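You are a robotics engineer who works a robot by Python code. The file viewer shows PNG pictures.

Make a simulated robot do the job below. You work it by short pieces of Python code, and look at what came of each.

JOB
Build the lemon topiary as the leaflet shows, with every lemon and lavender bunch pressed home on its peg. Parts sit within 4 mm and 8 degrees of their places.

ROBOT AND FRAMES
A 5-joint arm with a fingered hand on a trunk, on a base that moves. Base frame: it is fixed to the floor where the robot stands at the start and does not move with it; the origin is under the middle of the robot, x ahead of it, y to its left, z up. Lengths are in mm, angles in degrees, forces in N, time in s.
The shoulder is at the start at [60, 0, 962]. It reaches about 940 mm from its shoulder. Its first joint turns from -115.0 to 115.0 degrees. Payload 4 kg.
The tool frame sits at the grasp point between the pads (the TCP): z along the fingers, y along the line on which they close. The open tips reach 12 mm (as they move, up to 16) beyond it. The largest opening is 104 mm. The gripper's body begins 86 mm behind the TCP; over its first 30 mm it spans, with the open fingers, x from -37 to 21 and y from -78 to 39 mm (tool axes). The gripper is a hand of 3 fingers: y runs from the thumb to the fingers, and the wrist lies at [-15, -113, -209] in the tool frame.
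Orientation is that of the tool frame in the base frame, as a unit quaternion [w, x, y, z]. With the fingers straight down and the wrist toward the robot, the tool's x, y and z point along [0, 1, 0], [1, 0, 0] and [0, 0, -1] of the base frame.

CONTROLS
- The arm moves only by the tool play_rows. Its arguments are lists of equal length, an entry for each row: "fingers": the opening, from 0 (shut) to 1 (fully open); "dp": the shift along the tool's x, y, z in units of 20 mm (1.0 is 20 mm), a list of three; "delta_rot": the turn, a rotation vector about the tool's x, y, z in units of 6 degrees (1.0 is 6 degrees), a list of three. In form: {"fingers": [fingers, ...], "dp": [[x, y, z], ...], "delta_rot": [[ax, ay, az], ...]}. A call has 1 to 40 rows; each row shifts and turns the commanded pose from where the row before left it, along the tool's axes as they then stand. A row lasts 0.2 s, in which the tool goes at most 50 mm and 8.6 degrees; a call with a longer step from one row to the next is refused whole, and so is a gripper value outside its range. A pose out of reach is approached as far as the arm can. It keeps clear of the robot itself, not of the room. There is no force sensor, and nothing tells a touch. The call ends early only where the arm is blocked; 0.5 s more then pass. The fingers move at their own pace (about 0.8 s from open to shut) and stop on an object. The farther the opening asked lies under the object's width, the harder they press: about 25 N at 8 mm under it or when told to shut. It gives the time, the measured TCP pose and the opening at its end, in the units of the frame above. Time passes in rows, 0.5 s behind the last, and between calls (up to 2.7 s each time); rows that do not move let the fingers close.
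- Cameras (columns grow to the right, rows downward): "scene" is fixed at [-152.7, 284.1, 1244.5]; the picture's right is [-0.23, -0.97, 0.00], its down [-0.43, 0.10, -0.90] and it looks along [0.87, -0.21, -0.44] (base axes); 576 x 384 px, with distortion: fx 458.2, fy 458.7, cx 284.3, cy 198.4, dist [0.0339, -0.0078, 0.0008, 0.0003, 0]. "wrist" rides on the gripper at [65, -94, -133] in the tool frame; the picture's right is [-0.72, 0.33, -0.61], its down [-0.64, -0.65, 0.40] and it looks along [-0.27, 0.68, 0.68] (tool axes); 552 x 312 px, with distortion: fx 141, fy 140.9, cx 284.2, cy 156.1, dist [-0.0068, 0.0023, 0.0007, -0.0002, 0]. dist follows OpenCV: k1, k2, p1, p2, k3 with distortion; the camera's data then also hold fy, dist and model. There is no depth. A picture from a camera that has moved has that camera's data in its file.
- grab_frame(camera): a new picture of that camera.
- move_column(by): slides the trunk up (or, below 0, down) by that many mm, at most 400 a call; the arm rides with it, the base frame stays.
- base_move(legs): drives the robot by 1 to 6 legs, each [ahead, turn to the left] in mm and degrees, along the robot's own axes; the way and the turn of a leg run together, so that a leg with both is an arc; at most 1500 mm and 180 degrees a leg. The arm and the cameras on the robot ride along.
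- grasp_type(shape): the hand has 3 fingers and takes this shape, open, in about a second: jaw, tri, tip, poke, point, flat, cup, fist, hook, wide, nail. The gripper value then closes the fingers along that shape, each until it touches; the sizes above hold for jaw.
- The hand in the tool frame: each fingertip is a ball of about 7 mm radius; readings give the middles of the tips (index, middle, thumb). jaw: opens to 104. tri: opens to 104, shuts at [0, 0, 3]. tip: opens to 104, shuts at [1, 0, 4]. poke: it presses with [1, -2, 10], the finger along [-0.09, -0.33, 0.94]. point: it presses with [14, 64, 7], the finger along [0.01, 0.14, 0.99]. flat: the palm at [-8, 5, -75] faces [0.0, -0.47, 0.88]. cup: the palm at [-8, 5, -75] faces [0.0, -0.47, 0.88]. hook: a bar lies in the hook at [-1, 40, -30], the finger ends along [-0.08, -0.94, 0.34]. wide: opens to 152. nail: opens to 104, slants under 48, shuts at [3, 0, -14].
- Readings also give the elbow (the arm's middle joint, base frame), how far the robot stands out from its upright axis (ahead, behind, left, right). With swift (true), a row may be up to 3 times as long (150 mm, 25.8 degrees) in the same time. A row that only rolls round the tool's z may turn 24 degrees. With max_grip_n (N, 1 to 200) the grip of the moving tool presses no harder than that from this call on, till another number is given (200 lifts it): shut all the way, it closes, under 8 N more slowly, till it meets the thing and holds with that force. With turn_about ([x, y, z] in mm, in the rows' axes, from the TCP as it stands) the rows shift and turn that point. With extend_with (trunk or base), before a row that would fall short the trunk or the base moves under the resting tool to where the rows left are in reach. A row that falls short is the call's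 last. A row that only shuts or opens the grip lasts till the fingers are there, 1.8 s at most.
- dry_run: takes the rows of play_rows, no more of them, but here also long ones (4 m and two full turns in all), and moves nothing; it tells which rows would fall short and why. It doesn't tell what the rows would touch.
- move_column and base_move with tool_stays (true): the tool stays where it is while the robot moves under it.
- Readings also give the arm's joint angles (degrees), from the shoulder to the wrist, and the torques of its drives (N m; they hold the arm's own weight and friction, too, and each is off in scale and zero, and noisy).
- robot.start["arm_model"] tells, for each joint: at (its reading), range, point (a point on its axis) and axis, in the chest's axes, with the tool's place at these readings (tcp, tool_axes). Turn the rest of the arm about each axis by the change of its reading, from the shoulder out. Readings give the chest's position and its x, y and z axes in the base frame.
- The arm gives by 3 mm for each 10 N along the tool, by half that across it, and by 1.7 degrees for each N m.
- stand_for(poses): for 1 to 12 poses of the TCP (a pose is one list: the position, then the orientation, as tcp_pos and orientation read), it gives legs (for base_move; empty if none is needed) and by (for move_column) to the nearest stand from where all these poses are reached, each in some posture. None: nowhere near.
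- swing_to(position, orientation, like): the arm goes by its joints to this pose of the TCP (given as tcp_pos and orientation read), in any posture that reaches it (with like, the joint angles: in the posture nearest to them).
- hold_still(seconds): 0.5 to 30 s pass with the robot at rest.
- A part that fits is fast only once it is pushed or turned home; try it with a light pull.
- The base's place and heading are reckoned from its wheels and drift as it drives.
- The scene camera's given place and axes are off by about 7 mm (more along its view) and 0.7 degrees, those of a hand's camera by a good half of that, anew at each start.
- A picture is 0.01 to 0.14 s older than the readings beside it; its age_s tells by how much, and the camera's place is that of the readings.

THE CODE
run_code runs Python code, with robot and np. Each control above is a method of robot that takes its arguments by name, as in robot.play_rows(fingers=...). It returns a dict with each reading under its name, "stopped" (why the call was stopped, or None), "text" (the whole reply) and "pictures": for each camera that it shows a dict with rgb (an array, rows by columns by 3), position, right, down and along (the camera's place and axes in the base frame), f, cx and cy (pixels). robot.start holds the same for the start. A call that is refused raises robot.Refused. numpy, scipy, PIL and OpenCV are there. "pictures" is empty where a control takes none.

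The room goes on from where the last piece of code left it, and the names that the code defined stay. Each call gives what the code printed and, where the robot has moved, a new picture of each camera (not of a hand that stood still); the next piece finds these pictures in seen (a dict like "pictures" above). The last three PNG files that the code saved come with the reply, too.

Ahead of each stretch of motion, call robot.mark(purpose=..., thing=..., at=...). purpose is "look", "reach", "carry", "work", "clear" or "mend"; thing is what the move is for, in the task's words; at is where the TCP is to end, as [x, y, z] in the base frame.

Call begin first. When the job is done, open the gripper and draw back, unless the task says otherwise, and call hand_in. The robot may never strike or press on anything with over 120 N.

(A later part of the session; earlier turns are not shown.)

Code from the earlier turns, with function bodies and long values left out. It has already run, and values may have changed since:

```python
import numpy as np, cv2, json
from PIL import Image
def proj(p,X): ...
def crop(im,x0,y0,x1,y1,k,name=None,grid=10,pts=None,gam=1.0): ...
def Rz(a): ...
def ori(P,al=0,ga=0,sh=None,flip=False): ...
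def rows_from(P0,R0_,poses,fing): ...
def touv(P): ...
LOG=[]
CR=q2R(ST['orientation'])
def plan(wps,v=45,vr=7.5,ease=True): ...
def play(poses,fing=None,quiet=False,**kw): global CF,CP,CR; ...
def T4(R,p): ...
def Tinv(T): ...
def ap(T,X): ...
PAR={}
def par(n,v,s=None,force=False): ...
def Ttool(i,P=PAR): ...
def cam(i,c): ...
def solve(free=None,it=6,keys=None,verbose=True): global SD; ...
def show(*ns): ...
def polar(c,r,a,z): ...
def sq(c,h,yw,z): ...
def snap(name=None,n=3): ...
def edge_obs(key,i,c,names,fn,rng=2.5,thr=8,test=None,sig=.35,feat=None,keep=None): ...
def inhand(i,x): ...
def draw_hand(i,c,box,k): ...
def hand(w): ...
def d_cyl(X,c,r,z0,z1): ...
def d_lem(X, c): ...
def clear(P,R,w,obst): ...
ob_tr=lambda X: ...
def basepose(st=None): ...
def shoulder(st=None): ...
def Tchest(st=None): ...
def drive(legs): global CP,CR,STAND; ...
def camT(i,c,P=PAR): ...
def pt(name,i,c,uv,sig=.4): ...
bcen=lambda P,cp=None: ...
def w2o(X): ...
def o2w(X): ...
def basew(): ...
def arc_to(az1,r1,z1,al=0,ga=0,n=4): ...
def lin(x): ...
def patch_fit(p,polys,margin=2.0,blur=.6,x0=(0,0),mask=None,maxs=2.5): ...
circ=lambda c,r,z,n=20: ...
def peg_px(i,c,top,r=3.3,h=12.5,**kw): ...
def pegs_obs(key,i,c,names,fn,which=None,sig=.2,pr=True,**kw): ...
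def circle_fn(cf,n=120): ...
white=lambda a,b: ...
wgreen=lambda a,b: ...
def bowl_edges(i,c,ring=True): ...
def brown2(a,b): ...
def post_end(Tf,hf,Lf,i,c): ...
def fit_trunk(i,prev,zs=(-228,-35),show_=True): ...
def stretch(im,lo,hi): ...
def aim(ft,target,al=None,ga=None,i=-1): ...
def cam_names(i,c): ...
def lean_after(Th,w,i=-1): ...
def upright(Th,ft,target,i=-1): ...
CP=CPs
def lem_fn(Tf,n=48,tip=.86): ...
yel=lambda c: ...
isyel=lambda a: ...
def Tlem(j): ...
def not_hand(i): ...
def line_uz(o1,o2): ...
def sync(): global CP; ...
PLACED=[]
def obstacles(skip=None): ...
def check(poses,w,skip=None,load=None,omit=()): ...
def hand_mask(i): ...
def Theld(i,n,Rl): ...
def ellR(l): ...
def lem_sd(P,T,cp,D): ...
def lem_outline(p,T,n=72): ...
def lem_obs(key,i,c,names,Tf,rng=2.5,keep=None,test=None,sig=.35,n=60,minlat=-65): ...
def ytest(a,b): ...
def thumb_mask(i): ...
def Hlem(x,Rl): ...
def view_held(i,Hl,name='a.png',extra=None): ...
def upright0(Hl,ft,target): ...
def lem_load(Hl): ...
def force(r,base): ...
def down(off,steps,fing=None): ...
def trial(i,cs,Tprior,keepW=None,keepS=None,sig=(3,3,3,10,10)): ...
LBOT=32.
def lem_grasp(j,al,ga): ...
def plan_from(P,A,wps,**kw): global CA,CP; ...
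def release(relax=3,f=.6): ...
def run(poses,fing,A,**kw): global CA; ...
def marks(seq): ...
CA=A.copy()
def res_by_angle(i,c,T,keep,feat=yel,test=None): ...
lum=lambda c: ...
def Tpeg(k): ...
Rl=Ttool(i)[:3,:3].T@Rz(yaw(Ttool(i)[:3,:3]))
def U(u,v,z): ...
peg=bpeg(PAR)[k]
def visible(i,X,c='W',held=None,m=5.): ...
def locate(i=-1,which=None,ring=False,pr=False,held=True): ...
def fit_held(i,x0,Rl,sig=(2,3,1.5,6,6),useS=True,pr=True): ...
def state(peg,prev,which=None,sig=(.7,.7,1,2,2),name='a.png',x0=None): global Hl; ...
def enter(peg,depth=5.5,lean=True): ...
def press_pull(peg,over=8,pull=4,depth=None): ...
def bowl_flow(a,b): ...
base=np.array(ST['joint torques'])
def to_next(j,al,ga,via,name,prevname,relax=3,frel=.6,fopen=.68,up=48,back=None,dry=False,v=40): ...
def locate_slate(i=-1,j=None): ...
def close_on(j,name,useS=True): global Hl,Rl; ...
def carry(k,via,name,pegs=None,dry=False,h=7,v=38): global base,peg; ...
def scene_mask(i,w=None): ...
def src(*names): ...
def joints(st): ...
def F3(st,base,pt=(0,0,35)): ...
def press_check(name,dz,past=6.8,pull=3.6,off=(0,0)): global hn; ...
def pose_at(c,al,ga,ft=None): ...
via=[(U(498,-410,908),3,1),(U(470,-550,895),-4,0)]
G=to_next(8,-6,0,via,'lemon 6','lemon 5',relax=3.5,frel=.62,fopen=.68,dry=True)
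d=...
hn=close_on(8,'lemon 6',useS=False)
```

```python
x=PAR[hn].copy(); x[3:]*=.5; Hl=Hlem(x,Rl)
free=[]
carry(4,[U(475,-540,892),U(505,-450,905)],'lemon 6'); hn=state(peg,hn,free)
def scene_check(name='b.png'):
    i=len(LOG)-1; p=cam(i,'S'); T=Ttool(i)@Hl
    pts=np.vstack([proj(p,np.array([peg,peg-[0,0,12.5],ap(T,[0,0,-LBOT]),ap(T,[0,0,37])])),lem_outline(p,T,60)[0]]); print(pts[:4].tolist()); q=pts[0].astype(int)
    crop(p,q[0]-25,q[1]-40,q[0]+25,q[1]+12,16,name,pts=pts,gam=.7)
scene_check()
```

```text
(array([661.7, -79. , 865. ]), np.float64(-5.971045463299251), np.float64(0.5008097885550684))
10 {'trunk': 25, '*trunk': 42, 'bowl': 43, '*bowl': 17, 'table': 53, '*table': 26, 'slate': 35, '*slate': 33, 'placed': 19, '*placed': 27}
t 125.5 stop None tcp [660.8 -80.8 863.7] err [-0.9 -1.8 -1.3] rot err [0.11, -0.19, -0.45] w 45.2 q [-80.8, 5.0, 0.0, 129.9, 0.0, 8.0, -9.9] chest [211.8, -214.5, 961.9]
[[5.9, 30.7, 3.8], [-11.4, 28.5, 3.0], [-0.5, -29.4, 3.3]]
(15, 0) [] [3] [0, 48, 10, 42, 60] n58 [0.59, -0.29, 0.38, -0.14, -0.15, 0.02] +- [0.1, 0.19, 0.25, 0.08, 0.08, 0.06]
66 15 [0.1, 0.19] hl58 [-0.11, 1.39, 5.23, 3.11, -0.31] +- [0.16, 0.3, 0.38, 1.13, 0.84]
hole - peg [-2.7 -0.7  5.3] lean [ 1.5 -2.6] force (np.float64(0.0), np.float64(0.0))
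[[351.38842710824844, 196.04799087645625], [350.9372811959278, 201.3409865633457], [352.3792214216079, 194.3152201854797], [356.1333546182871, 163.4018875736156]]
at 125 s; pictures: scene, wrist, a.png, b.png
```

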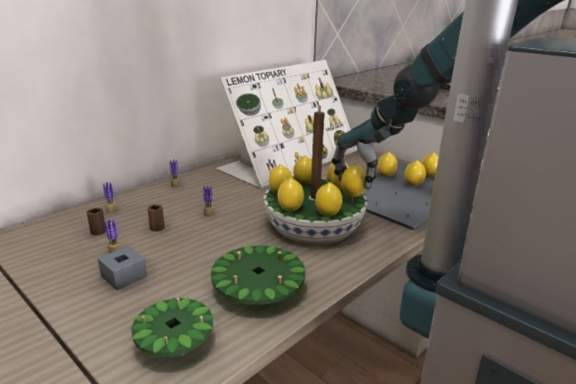

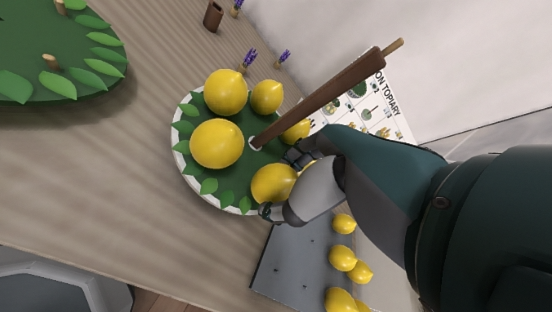

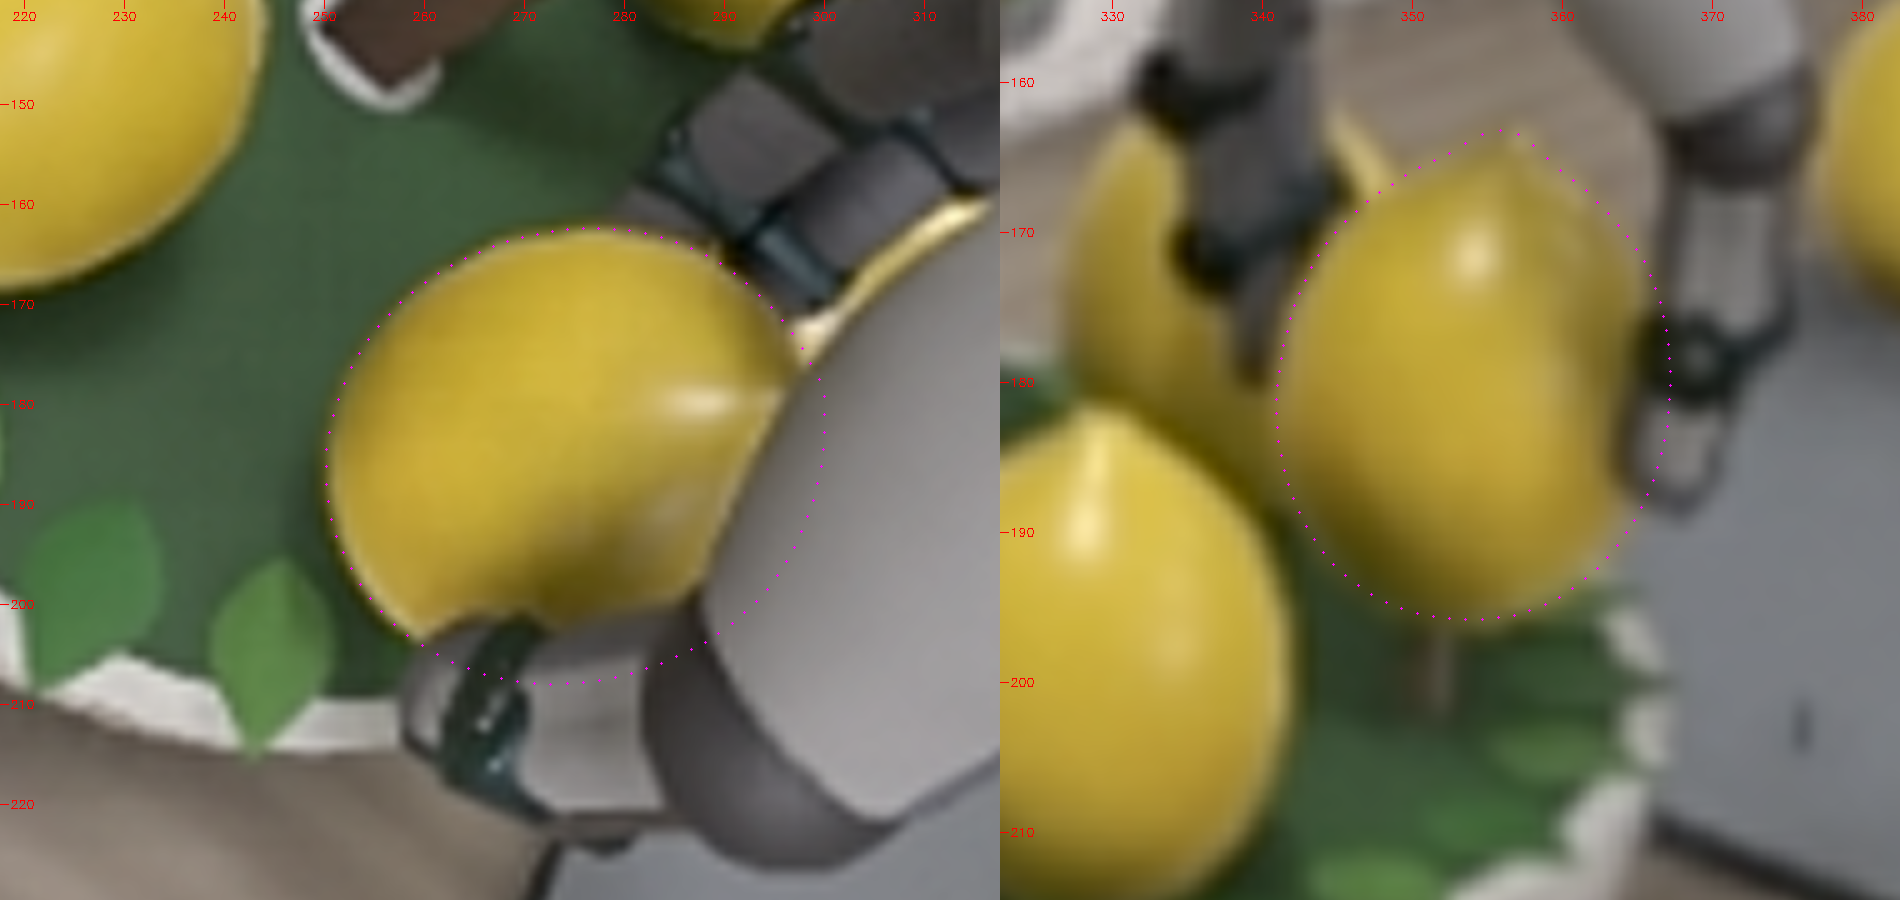

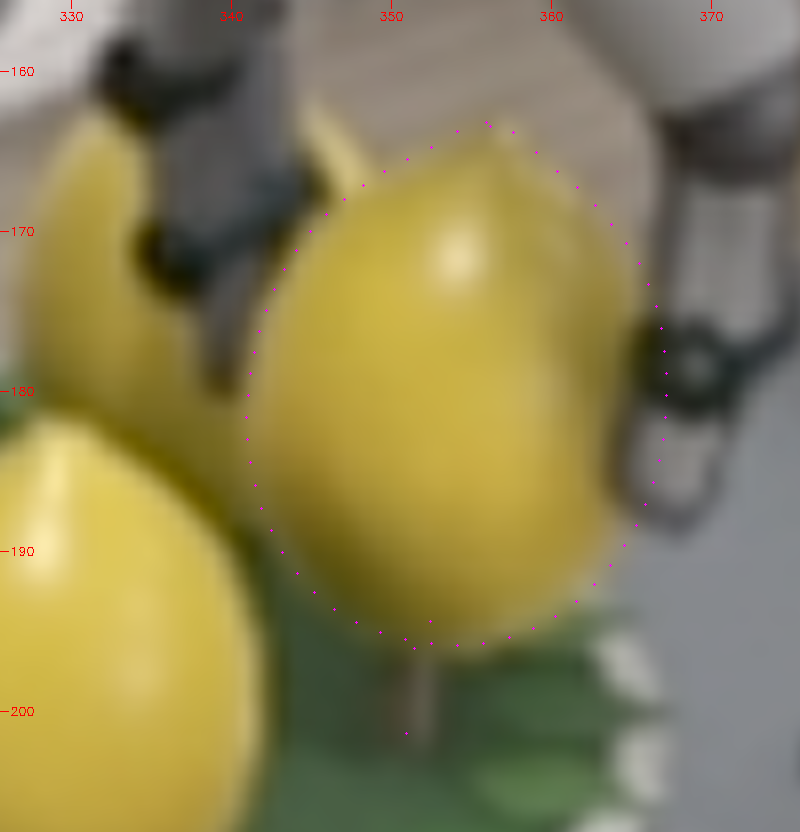

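```python
robot.mark(purpose='work',thing='lemon 6 onto its bowl peg',at=(CP+[2.4,1.3,-24]).tolist())
r=enter(peg+[-.3,.6,0],depth=5.5,lean=False); snap('lemon 6 entered'); hn=state(peg,hn,free); print(F3(r,base))
```

```text
shift [ 2.4  1.3 -1.3] [0. 0.]
t 126.9 stop None tcp [662.5 -76.8 857.6] err [-1.6  0.9  3.4] rot err [0.35, -0.45, -0.36] w 45.8 q [-81.0, 6.0, 0.0, 129.8, 0.0, 6.7, -9.7] chest [211.7, -214.2, 962.5]
(15, 0) [] [3] [0, 47, 8, 42, 60] n59 [-0.1, -0.05, -0.65, -0.21, -0.11, 0.08] +- [0.1, 0.18, 0.24, 0.08, 0.07, 0.06]
62 15 [0.17, 0.18] hl59 [-0.14, 1.52, 4.11, 3.49, -0.74] +- [0.17, 0.31, 0.38, 1.22, 0.94]
hole - peg [-0.4  3.1  1.1] lean [ 1.  -3.5] force (np.float64(13.3), np.float64(8.2))
(array([3.9, 2.4, 3.1]), array([-0. , -0.2,  0.2, -0. , -0. ]))
at 127 s; pictures: scene, wrist, a.png
```

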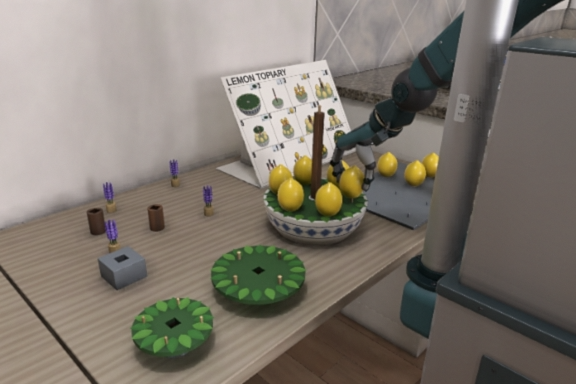

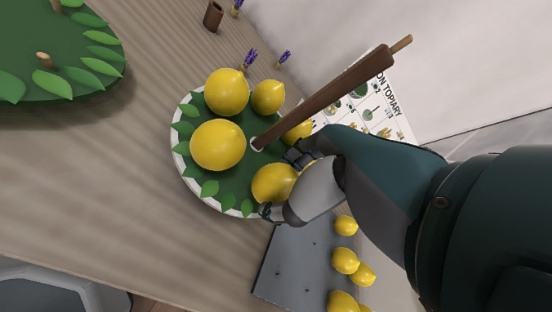

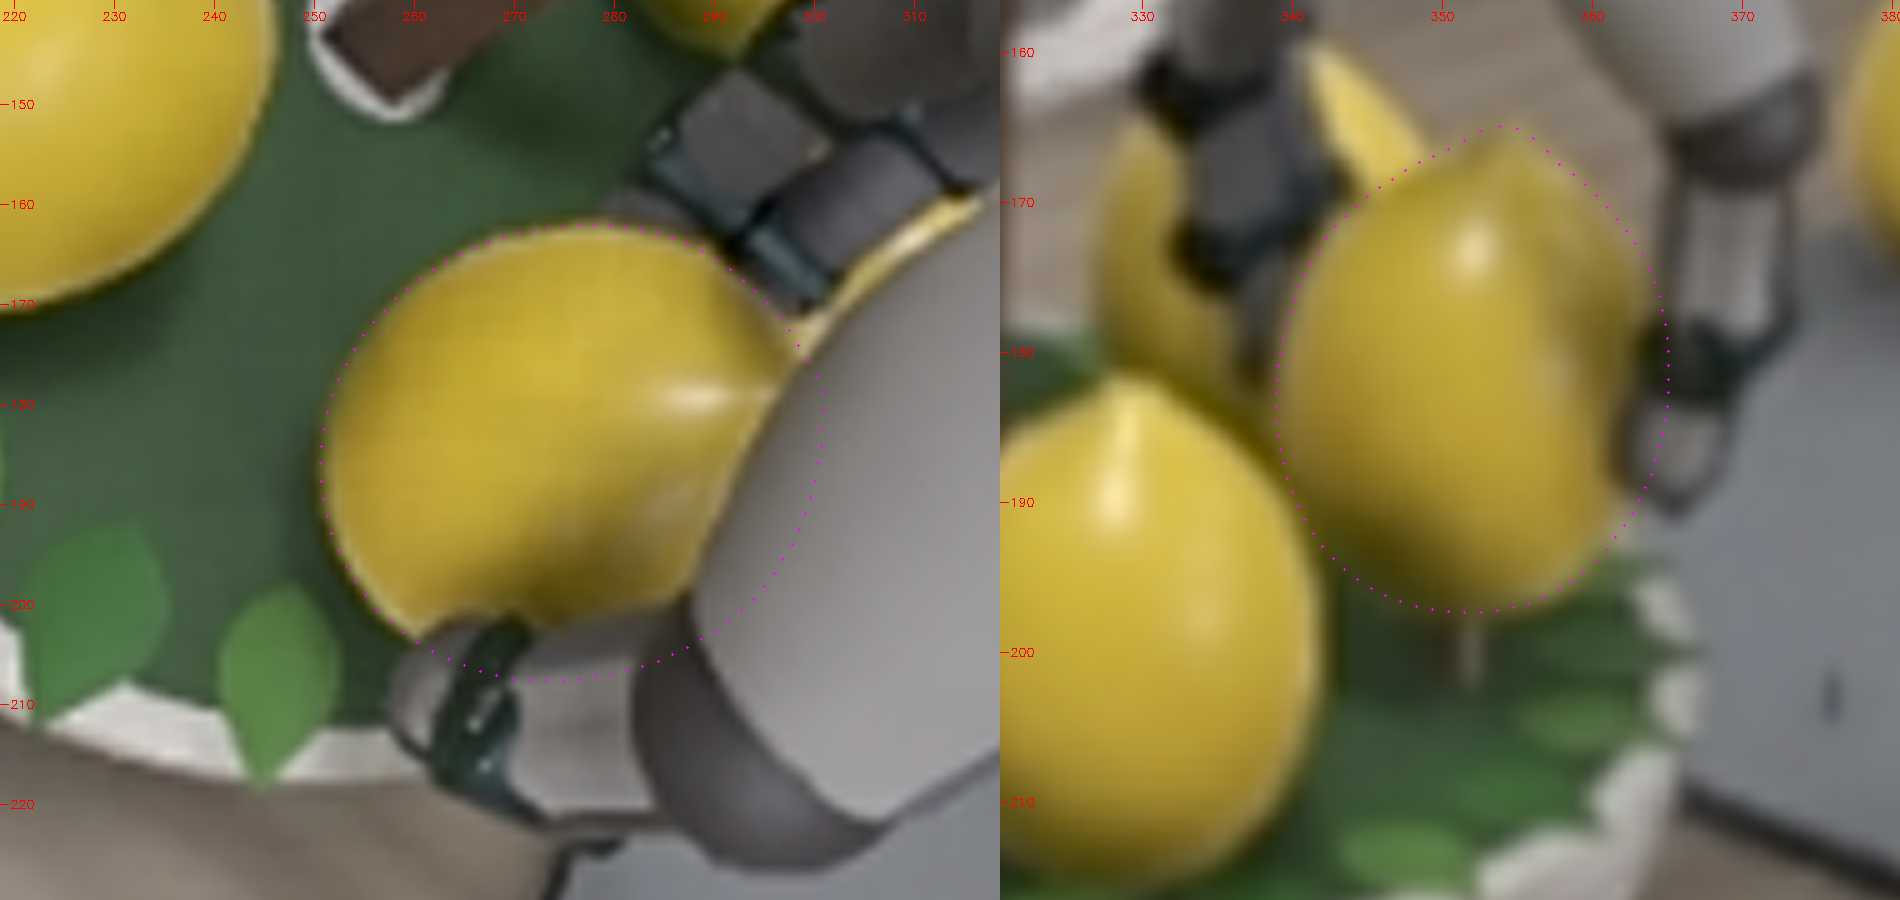

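```python
robot.mark(purpose='mend',thing='lemon 6 onto its bowl peg',at=(CP+[0,-2.6,-14]).tolist())
P0=CP.copy(); ps=[P0+d for d in ([0,0,4.5],[0,-1.3,7],[-.1,-2.6,7],[-.1,-2.6,5.5],[-.1,-2.6,2.5],[-.1,-2.6,-.5])]
r=play([(p,ori(p,*CA)) for p in ps]); snap('lemon 6 entered'); hn=state(peg,hn,free); print(F3(r,base))
```

```text
t 128.5 stop None tcp [662.3 -80.1 853.5] err [-1.7  0.2 -0.2] rot err [0.05, -0.29, -0.04] w 45.8 q [-80.8, 6.3, 0.0, 130.2, 0.0, 6.2, -9.9] chest [212.1, -214.1, 962.3]
(16, 0) [] [3] [0, 44, 9, 43, 60] n60 [0.98, -0.18, -0.41, -0.21, -0.09, 0.07] +- [0.1, 0.18, 0.24, 0.08, 0.07, 0.06]
64 14 [0.12, 0.18] hl60 [-0.12, 1.26, 4.88, 2.17, -0.74] +- [0.17, 0.31, 0.39, 1.17, 0.9]
hole - peg [-1.1 -0.2 -3.7] lean [ 0.6 -2.1] force (np.float64(1.8), np.float64(1.1))
(array([0.2, 0.6, 0.9]), array([ 0.1, -0.1,  0.1, -0. ,  0. ]))
at 129 s; pictures: scene, wrist, a.png
```

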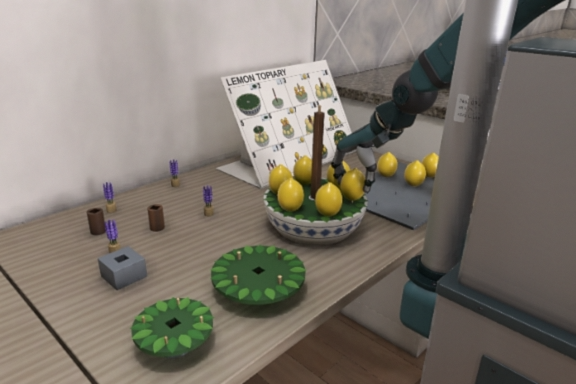

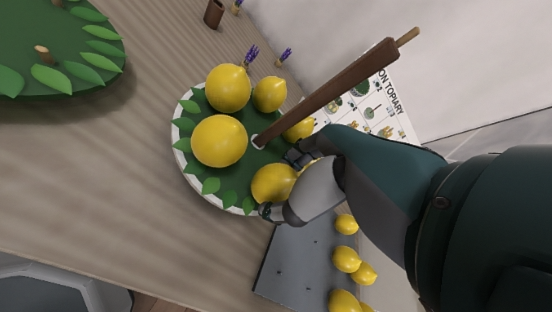

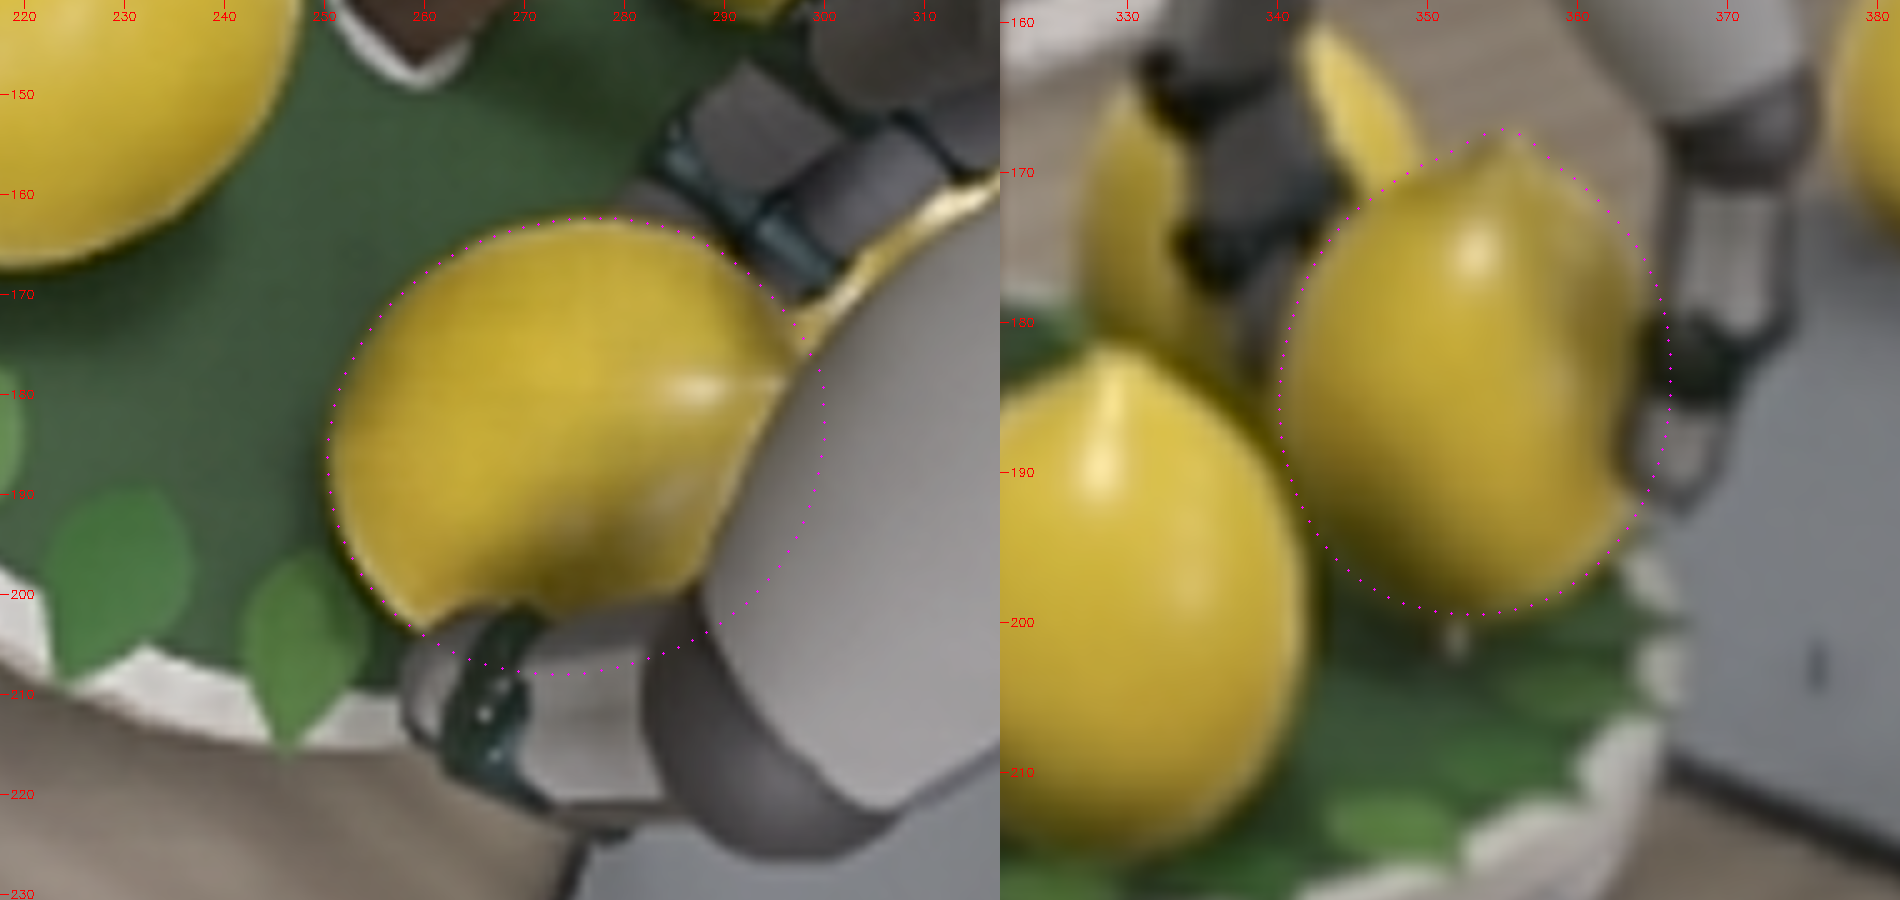

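```python
robot.mark(purpose='work',thing='lemon 6 onto its bowl peg',at=(CP+[0,0,-9]).tolist())
press_check('lemon 6',8.6,past=6.4,pull=3.0,off=(.3,.5))
```

```text
t 130.0 stop None tcp [662.5 -78.  842.3] err [-1.8  1.8  3.6] rot err [0.29, -0.56, -0.07] w 46.1 q [-80.9, 7.9, 0.0, 130.6, 0.0, 4.1, -9.9] chest [211.6, -214.2, 962.4]
(15, 0) [] [3] [0, 41, 8, 41, 59] n61 [-0.02, -0.42, -0.07, -0.17, -0.15, 0.08] +- [0.09, 0.17, 0.22, 0.07, 0.07, 0.06]
61 12 [0.13, 0.14] hl61 [-0.26, 1.56, 3.05, 0.97, 1.27] +- [0.17, 0.31, 0.38, 1.19, 0.99]
hole - peg [ -0.5  -0.1 -13.2] lean [ 1.5 -0.1] force (np.float64(11.9), np.float64(11.3))
give 3.8 F [2.5 2.2 5.9]
t 131.0 stop None tcp [663.1 -79.7 844.6] err [-1.2  0.1 -2.2] rot err [0.01, -0.13, -0.09] w 45.4 q [-80.8, 7.4, 0.0, 130.6, 0.0, 4.9, -10.0] chest [212.2, -214.4, 962.1]
(15, 0) [] [3] [0, 42, 8, 41, 59] n62 [1.26, -0.57, 0.07, -0.2, -0.13, 0.05] +- [0.09, 0.18, 0.23, 0.07, 0.07, 0.06]
63 14 [0.12, 0.15] hl62 [0.13, 1.67, 4.31, 0.31, 0.61] +- [0.16, 0.3, 0.38, 1.14, 0.93]
hole - peg [ -0.6  -0.4 -12.7] lean [0.8 0.3] force (np.float64(-3.7), np.float64(-5.2))
give -2.0 F [-0.   1.6 -5.4]
at 131 s; pictures: scene, wrist, a.png
```

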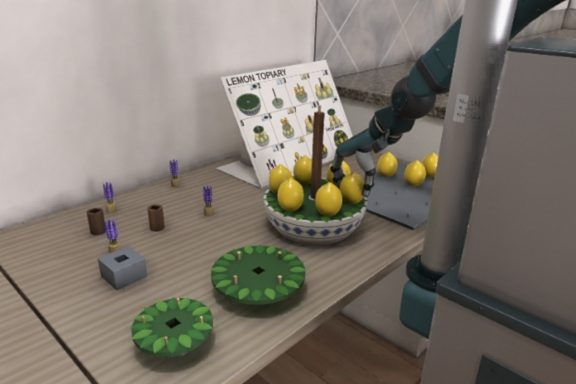

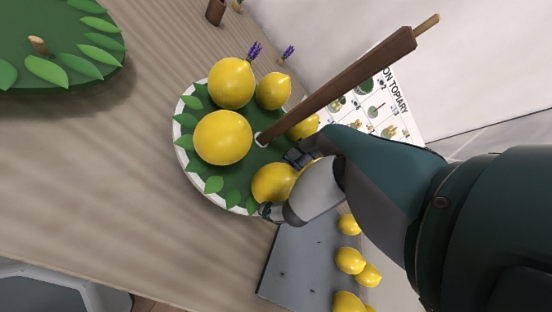

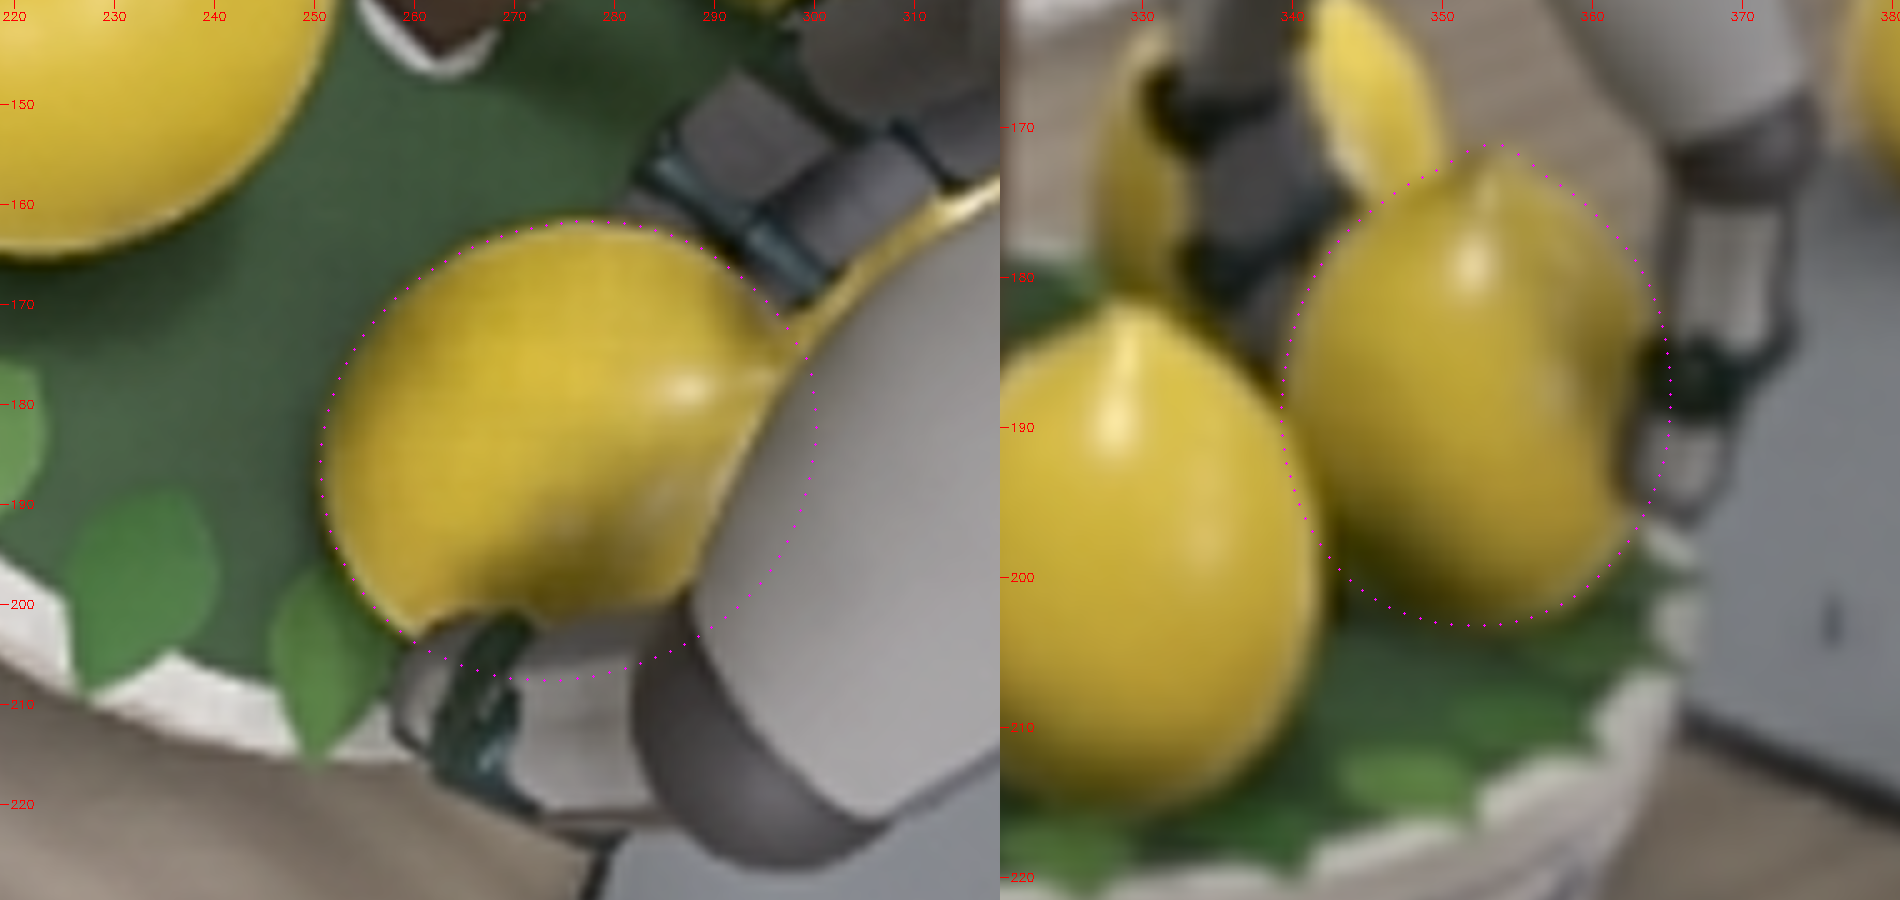

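```python
PLACED.append(Tpeg(4)(PAR)[:3,3])
print(PAR['slAc'],PAR['slBc'])
def sheet(X,name,hw=16,k=7,cams='W',rng=None,maxn=18,pts=None,cols=6,gam=.6):
    o=[]
    for i in (range(len(LOG)) if rng is None else rng):
        for c in cams:
            if c not in LOG[i] or LOG[i][c] is None: continue
            p=cam(i,c); d=(X-p['position'])@p['along']
            if d<30: continue
            q=proj(p,X)[0]; H,W=p['rgb'].shape[:2]
            if not(6<q[0]<W-6 and 6<q[1]<H-6): continue
            if c=='W' and not not_hand(i)(q[None])[0]: continue
            o.append((d,i,c,q))
    o=sorted(o,key=lambda t:t[0])[:maxn]; ims=[]
    for d,i,c,q in o:
        p=cam(i,c); im=p['rgb']; pad=np.pad(im,((60,60),(60,60),(0,0)),mode='edge'); x,y=int(round(q[0])),int(round(q[1]))
        t=pad[y+60-hw:y+60+hw,x+60-hw:x+60+hw]; t=cv2.resize((255*(t/255.)**gam).astype(np.uint8),None,fx=k,fy=k,interpolation=cv2.INTER_CUBIC).copy()
        if pts is not None:
            for a in proj(p,pts): cv2.circle(t,(int((a[0]-(x-hw)+.5)*k),int((a[1]-(y-hw)+.5)*k)),1,(255,0,255),-1)
        cv2.putText(t,'%d%s %d'%(i,c,d),(2,12),0,.45,(255,255,0),1); ims.append(t)
    while len(ims)%cols: ims.append(np.zeros_like(ims[0]))
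    Image.fromarray(np.vstack([np.hstack(ims[j:j+cols]) for j in range(0,len(ims),cols)])).save(name); return [(i,c,round(d)) for d,i,c,q in o]
import cv2
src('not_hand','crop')
print(sheet(PAR['slAc']-[0,0,15],'a.png',hw=22,k=7)); print(sheet(PAR['slBc']-[0,0,15],'b.png',hw=22,k=7))
```

```text
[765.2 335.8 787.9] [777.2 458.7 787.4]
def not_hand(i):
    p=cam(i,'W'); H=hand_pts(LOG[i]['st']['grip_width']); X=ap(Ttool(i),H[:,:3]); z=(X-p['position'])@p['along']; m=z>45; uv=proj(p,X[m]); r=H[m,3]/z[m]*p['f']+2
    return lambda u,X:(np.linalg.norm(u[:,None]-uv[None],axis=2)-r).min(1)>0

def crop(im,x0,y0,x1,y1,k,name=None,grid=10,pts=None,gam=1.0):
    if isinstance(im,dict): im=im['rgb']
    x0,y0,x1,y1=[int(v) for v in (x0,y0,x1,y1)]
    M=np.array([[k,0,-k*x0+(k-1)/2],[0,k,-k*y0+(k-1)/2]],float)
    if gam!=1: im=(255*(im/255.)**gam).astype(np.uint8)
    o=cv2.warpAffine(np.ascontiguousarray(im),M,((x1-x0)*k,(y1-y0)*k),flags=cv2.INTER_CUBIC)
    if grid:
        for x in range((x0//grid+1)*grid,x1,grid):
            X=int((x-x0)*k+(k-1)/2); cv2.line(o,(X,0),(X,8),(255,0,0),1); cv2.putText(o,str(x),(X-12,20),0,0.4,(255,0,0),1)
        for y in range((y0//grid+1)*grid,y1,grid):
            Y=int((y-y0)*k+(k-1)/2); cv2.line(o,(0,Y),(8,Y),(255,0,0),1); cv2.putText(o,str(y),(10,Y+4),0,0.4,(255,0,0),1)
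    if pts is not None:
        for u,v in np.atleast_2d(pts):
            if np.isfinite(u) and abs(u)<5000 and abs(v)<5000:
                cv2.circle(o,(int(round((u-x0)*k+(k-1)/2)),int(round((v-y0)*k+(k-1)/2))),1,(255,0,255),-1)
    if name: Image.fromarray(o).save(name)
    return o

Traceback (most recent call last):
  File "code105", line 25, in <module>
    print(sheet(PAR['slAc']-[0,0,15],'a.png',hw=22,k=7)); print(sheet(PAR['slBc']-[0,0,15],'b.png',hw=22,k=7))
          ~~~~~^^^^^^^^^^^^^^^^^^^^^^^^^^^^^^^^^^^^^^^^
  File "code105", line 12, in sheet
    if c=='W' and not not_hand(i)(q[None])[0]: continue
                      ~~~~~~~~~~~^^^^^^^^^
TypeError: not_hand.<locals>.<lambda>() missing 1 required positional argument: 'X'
at 131 s; pictures: none, as the robot has not moved
```

```python
def sheet(X,name,hw=16,k=7,cams='W',rng=None,maxn=18,pts=None,cols=6,gam=.6,only=None):
    o=[]
    for i in (range(len(LOG)) if rng is None else rng):
        for c in cams:
            if c not in LOG[i] or LOG[i][c] is None: continue
            p=cam(i,c); d=(X-p['position'])@p['along']; D=np.linalg.norm(X-p['position'])
            if d<30: continue
            q=proj(p,X)[0]; H,W=p['rgb'].shape[:2]
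            if not(6<q[0]<W-6 and 6<q[1]<H-6): continue
            if c=='W' and D>200 and not not_hand(i)(q[None],None)[0]: continue
            o.append((d,i,c,q))
    o=sorted(o,key=lambda t:t[0])[:maxn]; ims=[]
    for d,i,c,q in o:
        p=cam(i,c); x,y=int(round(q[0])),int(round(q[1]))
        t=crop(p,x-hw,y-hw,x+hw,y+hw,k,grid=0,pts=None if pts is None else proj(p,pts),gam=gam)
        cv2.putText(t,'%d%s %d'%(i,c,d),(2,12),0,.45,(255,255,0),1); ims.append(t)
    while len(ims)%cols: ims.append(np.zeros_like(ims[0]))
    Image.fromarray(np.vstack([np.hstack(ims[j:j+cols]) for j in range(0,len(ims),cols)])).save(name); return [(i,c,round(d)) for d,i,c,q in o]
print(sheet(PAR['slAc']-[0,0,15],'a.png',hw=22,k=7)); print(sheet(PAR['slBc']-[0,0,15],'b.png',hw=22,k=7))
```

```text
[(48, 'W', 227), (49, 'W', 229), (47, 'W', 234), (23, 'W', 236), (25, 'W', 236), (24, 'W', 238), (46, 'W', 246), (1, 'W', 311), (60, 'W', 323), (59, 'W', 326), (58, 'W', 330), (35, 'W', 339), (37, 'W', 339), (36, 'W', 339), (55, 'W', 349), (54, 'W', 350), (32, 'W', 350), (33, 'W', 351)]
[(1, 'W', 282), (10, 'W', 327), (55, 'W', 367), (35, 'W', 368), (37, 'W', 368), (54, 'W', 368), (36, 'W', 368), (53, 'W', 373), (52, 'W', 377), (34, 'W', 379), (32, 'W', 382), (33, 'W', 382), (31, 'W', 390), (19, 'W', 400), (17, 'W', 408), (16, 'W', 408), (18, 'W', 410), (20, 'W', 416)]
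at 131 s; pictures: a.png, b.png
```

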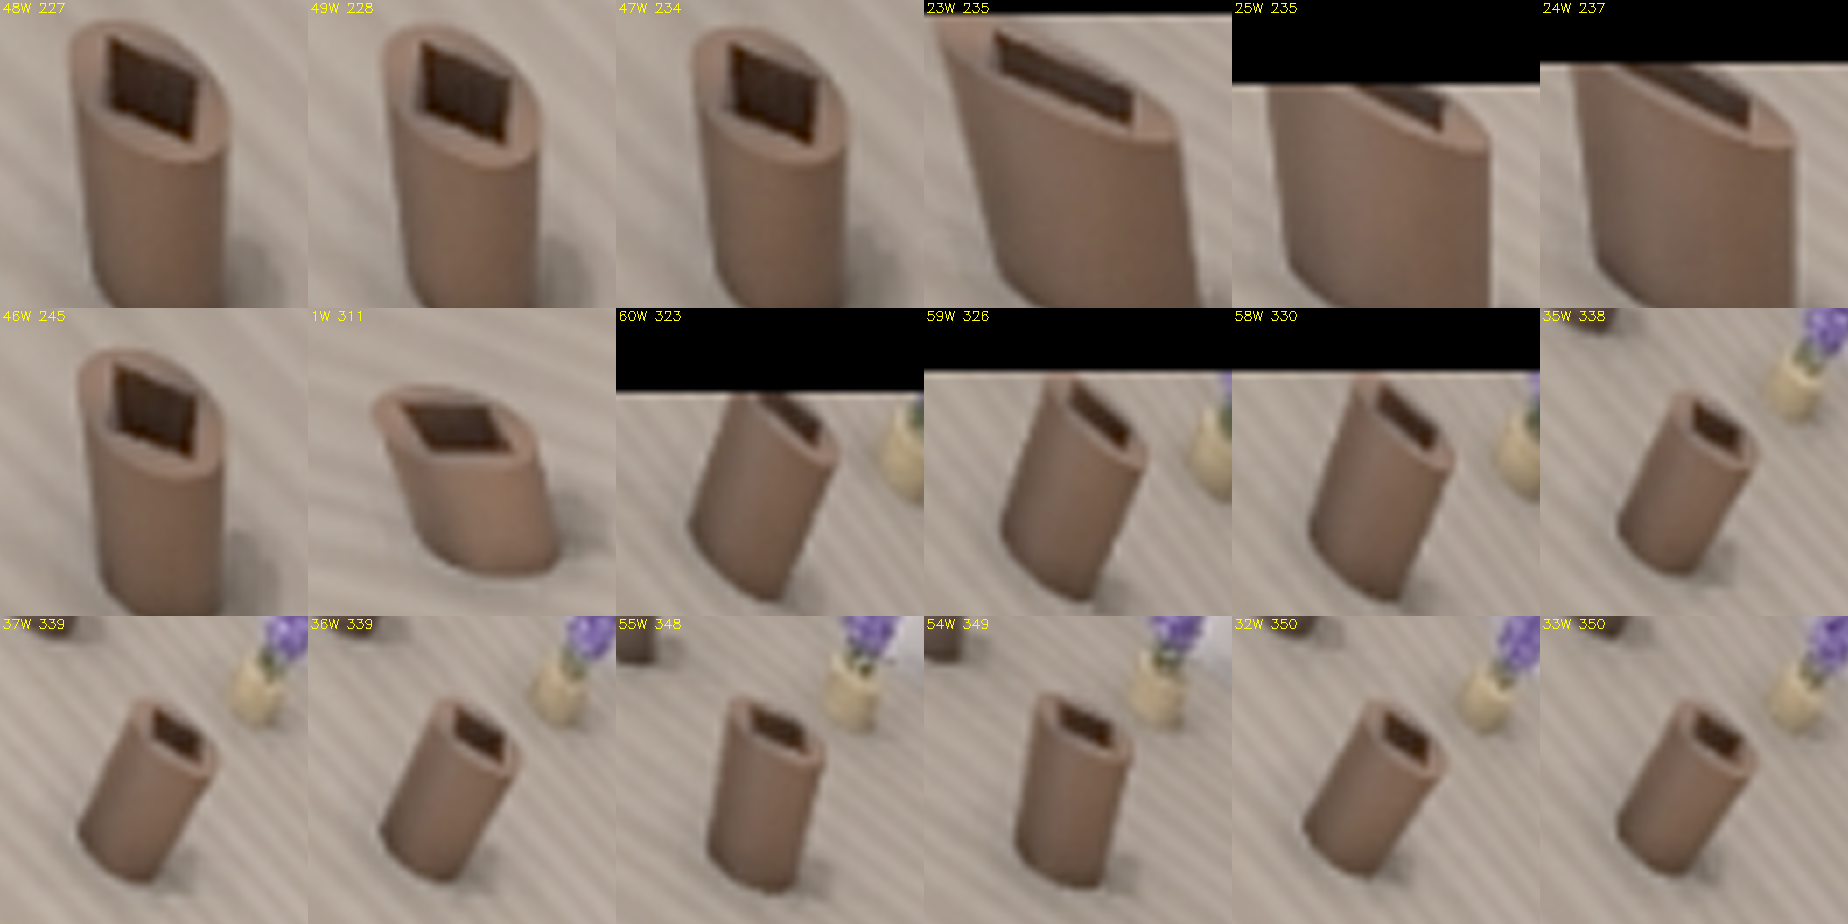

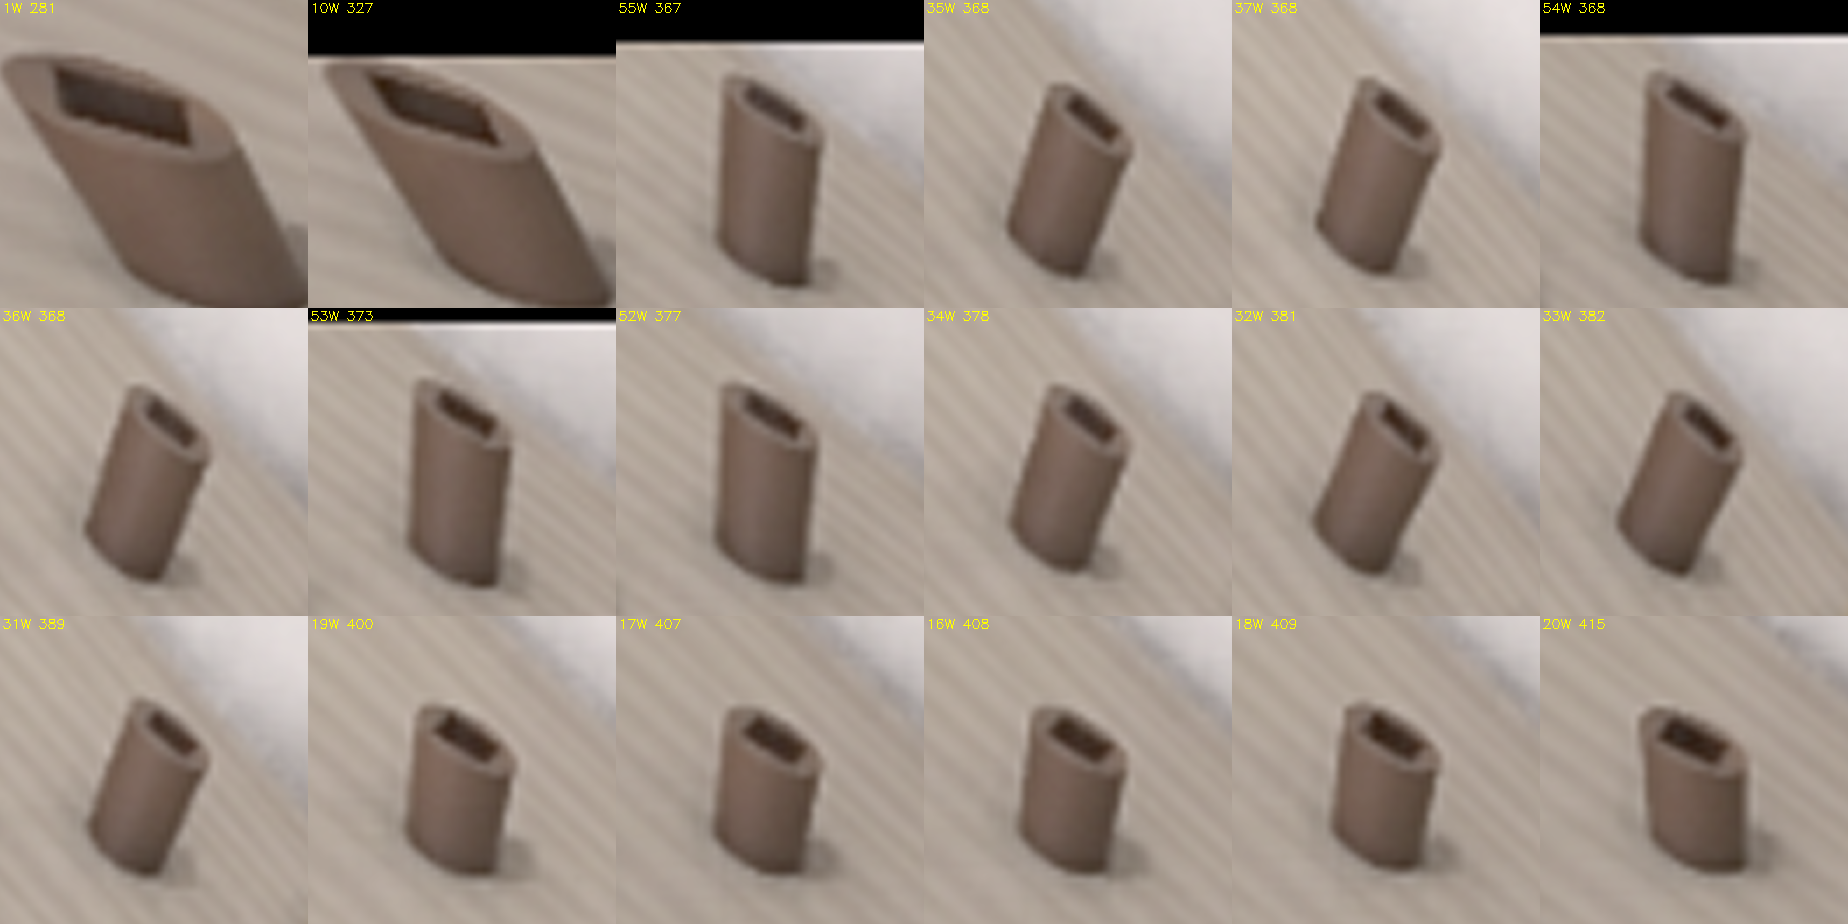

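```python
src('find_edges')
# sleeve frame: origin at top centre; slgg = radius, height, hole half width
par('slgg',[16,50,9],[3,8,2],force=True)
for n in 'AB': par('sl'+n,np.r_[PAR['sl%sc'%n][:2],32,PAR['sl%sc'%n][2]],[10,10,30,6],force=True)
def Tsl(n): return lambda P:T4(Rz(P['sl'+n][2]),P['sl'+n][[0,1,3]])
def hole_fn(Tf,hf,n=7,z=0,frac=.65):
    s=np.linspace(-frac,frac,n); Lp=[];Lt=[];Li=[]
    for k in range(4):
        R=Rz(90*k); Lp+=[R@[1,t,0] for t in s]; Lt+=[R@[0,1,0]]*n; Li+=[R@[0,t,0] for t in s]
    Lp,Lt,Li=map(np.array,(Lp,Lt,Li))
    def fn(P,cp):
        T=Tf(P); h=hf(P); return ap(T,Lp*h+[0,0,z]),Lt@T[:3,:3].T,ap(T,Li*h+[0,0,z])
    return fn
def cyl_fn(Tf,rf,zf,i,c,nz=8,na=7,top=True,bot=True,zfrac=(.1,.9)):
    """outline of a cylinder: two sides, far top arc, near bottom arc. zf->(z bottom, z top) in the part's frame"""
    def fn(P,cp):
        T=Tf(P); r=rf(P); z0,z1=zf(P); cl=ap(Tinv(T),cp); a0=np.degrees(np.arctan2(cl[1],cl[0])); b=np.degrees(np.arccos(min(1,r/np.hypot(*cl[:2]))))
        zs=z0+(z1-z0)*np.linspace(*zfrac,nz); X=[];Tn=[];In=[]
        for s in (-1,1):
            q=polar([0,0],r,[a0+s*b],0)[0]; X+=[[q[0],q[1],z] for z in zs]; Tn+=[[0,0,1]]*nz; In+=[[0,0,z] for z in zs]
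        for on,ac,z,w in((top,a0+180*(cl0[2]>z1),z1,70),(bot,a0+180*(cl0[2]<z0),z0,55)):
            if on:
                a=ac+np.linspace(-w,w,na); X+=polar([0,0],r,a,z).tolist(); Tn+=polar([0,0],1,a+90,0).tolist(); In+=[[0,0,z]]*na
        return ap(T,np.array(X)),np.array(Tn,float)@T[:3,:3].T,ap(T,np.array(In,float))
    cl0=ap(Tinv(Tf(PAR)),cam(i,c)['position'])
    return fn
```

```text
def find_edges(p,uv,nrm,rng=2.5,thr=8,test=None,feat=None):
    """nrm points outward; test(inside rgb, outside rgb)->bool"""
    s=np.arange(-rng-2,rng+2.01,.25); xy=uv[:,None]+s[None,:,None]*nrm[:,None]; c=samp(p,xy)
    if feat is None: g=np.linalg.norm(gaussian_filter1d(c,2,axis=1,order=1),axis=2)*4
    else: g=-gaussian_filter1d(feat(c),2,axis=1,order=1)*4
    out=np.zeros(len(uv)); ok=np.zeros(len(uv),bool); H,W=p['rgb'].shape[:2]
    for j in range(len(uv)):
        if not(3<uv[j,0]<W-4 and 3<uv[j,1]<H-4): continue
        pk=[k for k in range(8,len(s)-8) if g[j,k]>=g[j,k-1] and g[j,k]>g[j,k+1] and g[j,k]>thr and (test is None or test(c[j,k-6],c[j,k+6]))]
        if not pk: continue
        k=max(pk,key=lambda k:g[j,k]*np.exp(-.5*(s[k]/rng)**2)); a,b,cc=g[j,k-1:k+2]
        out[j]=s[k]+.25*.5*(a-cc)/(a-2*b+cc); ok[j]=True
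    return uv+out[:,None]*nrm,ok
at 131 s; pictures: none, as the robot has not moved
```

```python
lum=lambda c:c.sum(-1)/3
dark=lambda c:-lum(c)
dtest=lambda a,b: lum(a)<.72*lum(b)
brown=lambda a,b: lum(a)<.88*lum(b) and a[0]>a[2]*1.15 and a[0]>a[1]
def sleeve_obs(key,i,c,names,Tf,rng=2,keep=None,hole=True,test=None,sig=.3,bot=True,top=True):
    a=edge_obs(key+'o',i,c,names+['slgg'],cyl_fn(Tf,lambda P:P['slgg'][0],lambda P:(-P['slgg'][1],0),i,c,bot=bot,top=top),rng=rng,thr=5,test=test or brown,feat=dark if test is None else None,sig=sig,keep=keep)
    b=edge_obs(key+'h',i,c,names+['slgg'],hole_fn(Tf,lambda P:P['slgg'][2],5),rng=min(rng,1.8),thr=4,test=dtest,feat=dark,sig=sig,keep=keep) if hole else 0
    return a,b
VA=[(1,'W',1),(46,'W',1),(47,'W',1),(48,'W',1),(49,'W',1),(23,'W',0),(24,'W',0),(35,'W',0),(55,'W',0),(52,'W',0),(58,'W',0),(19,'W',1),(20,'W',1),(10,'W',1),(50,'S',0),(0,'S',0)]
VB=[(1,'W',1),(10,'W',1),(55,'W',0),(52,'W',0),(35,'W',0),(31,'W',0),(19,'W',1),(20,'W',1),(17,'W',1),(50,'S',0),(0,'S',0)]
for it in range(4):
    o=[sleeve_obs('sl'+n,i,c,['sl'+n],Tsl(n),rng=3 if it==0 else 1.6,hole=h) for n,V in(('A',VA),('B',VB)) for i,c,h in V]
    solve(['slA','slB','slgg'],verbose=it==3)
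print(o); show('slA','slB','slgg'); print(touv(PAR['slA']),touv(PAR['slB']))
def sl_pts(T): g=PAR['slgg']; return ap(T,np.vstack([circ([0,0],g[0],0,24),circ([0,0],g[0],-g[1],24),sq([0,0],g[2],0,0)]))
sheet(PAR['slA'][[0,1,3]]-[0,0,20],'a.png',hw=26,k=10,rng=[1,46,49,19,10,55],pts=sl_pts(Tsl('A')(PAR)),cols=3)
sheet(PAR['slB'][[0,1,3]]-[0,0,20],'b.png',hw=26,k=10,rng=[1,10,19,20,52,35],pts=sl_pts(Tsl('B')(PAR)),cols=3)
```

```text
solved 11 params, rms 1.11 n 1045
[(30, 20), (30, 20), (30, 20), (30, 20), (30, 20), (27, 0), (23, 0), (30, 0), (30, 0), (30, 0), (26, 0), (30, 20), (30, 20), (30, 20), (30, 0), (30, 0), (30, 19), (25, 17), (30, 0), (30, 0), (30, 0), (30, 0), (30, 20), (30, 20), (30, 20), (28, 0), (30, 0)]
slA [764.85, 335.83, 65.46, 787.39] +- [0.05, 0.08, 0.66, 0.09]
slB [776.06, 458.44, 52.25, 786.94] +- [0.08, 0.11, 0.99, 0.1]
slgg [15.74, 49.66, 8.82] +- [0.03, 0.09, 0.04]
[ 826.8 -119.1] [901.1 -20.9]
at 131 s; pictures: a.png, b.png
```

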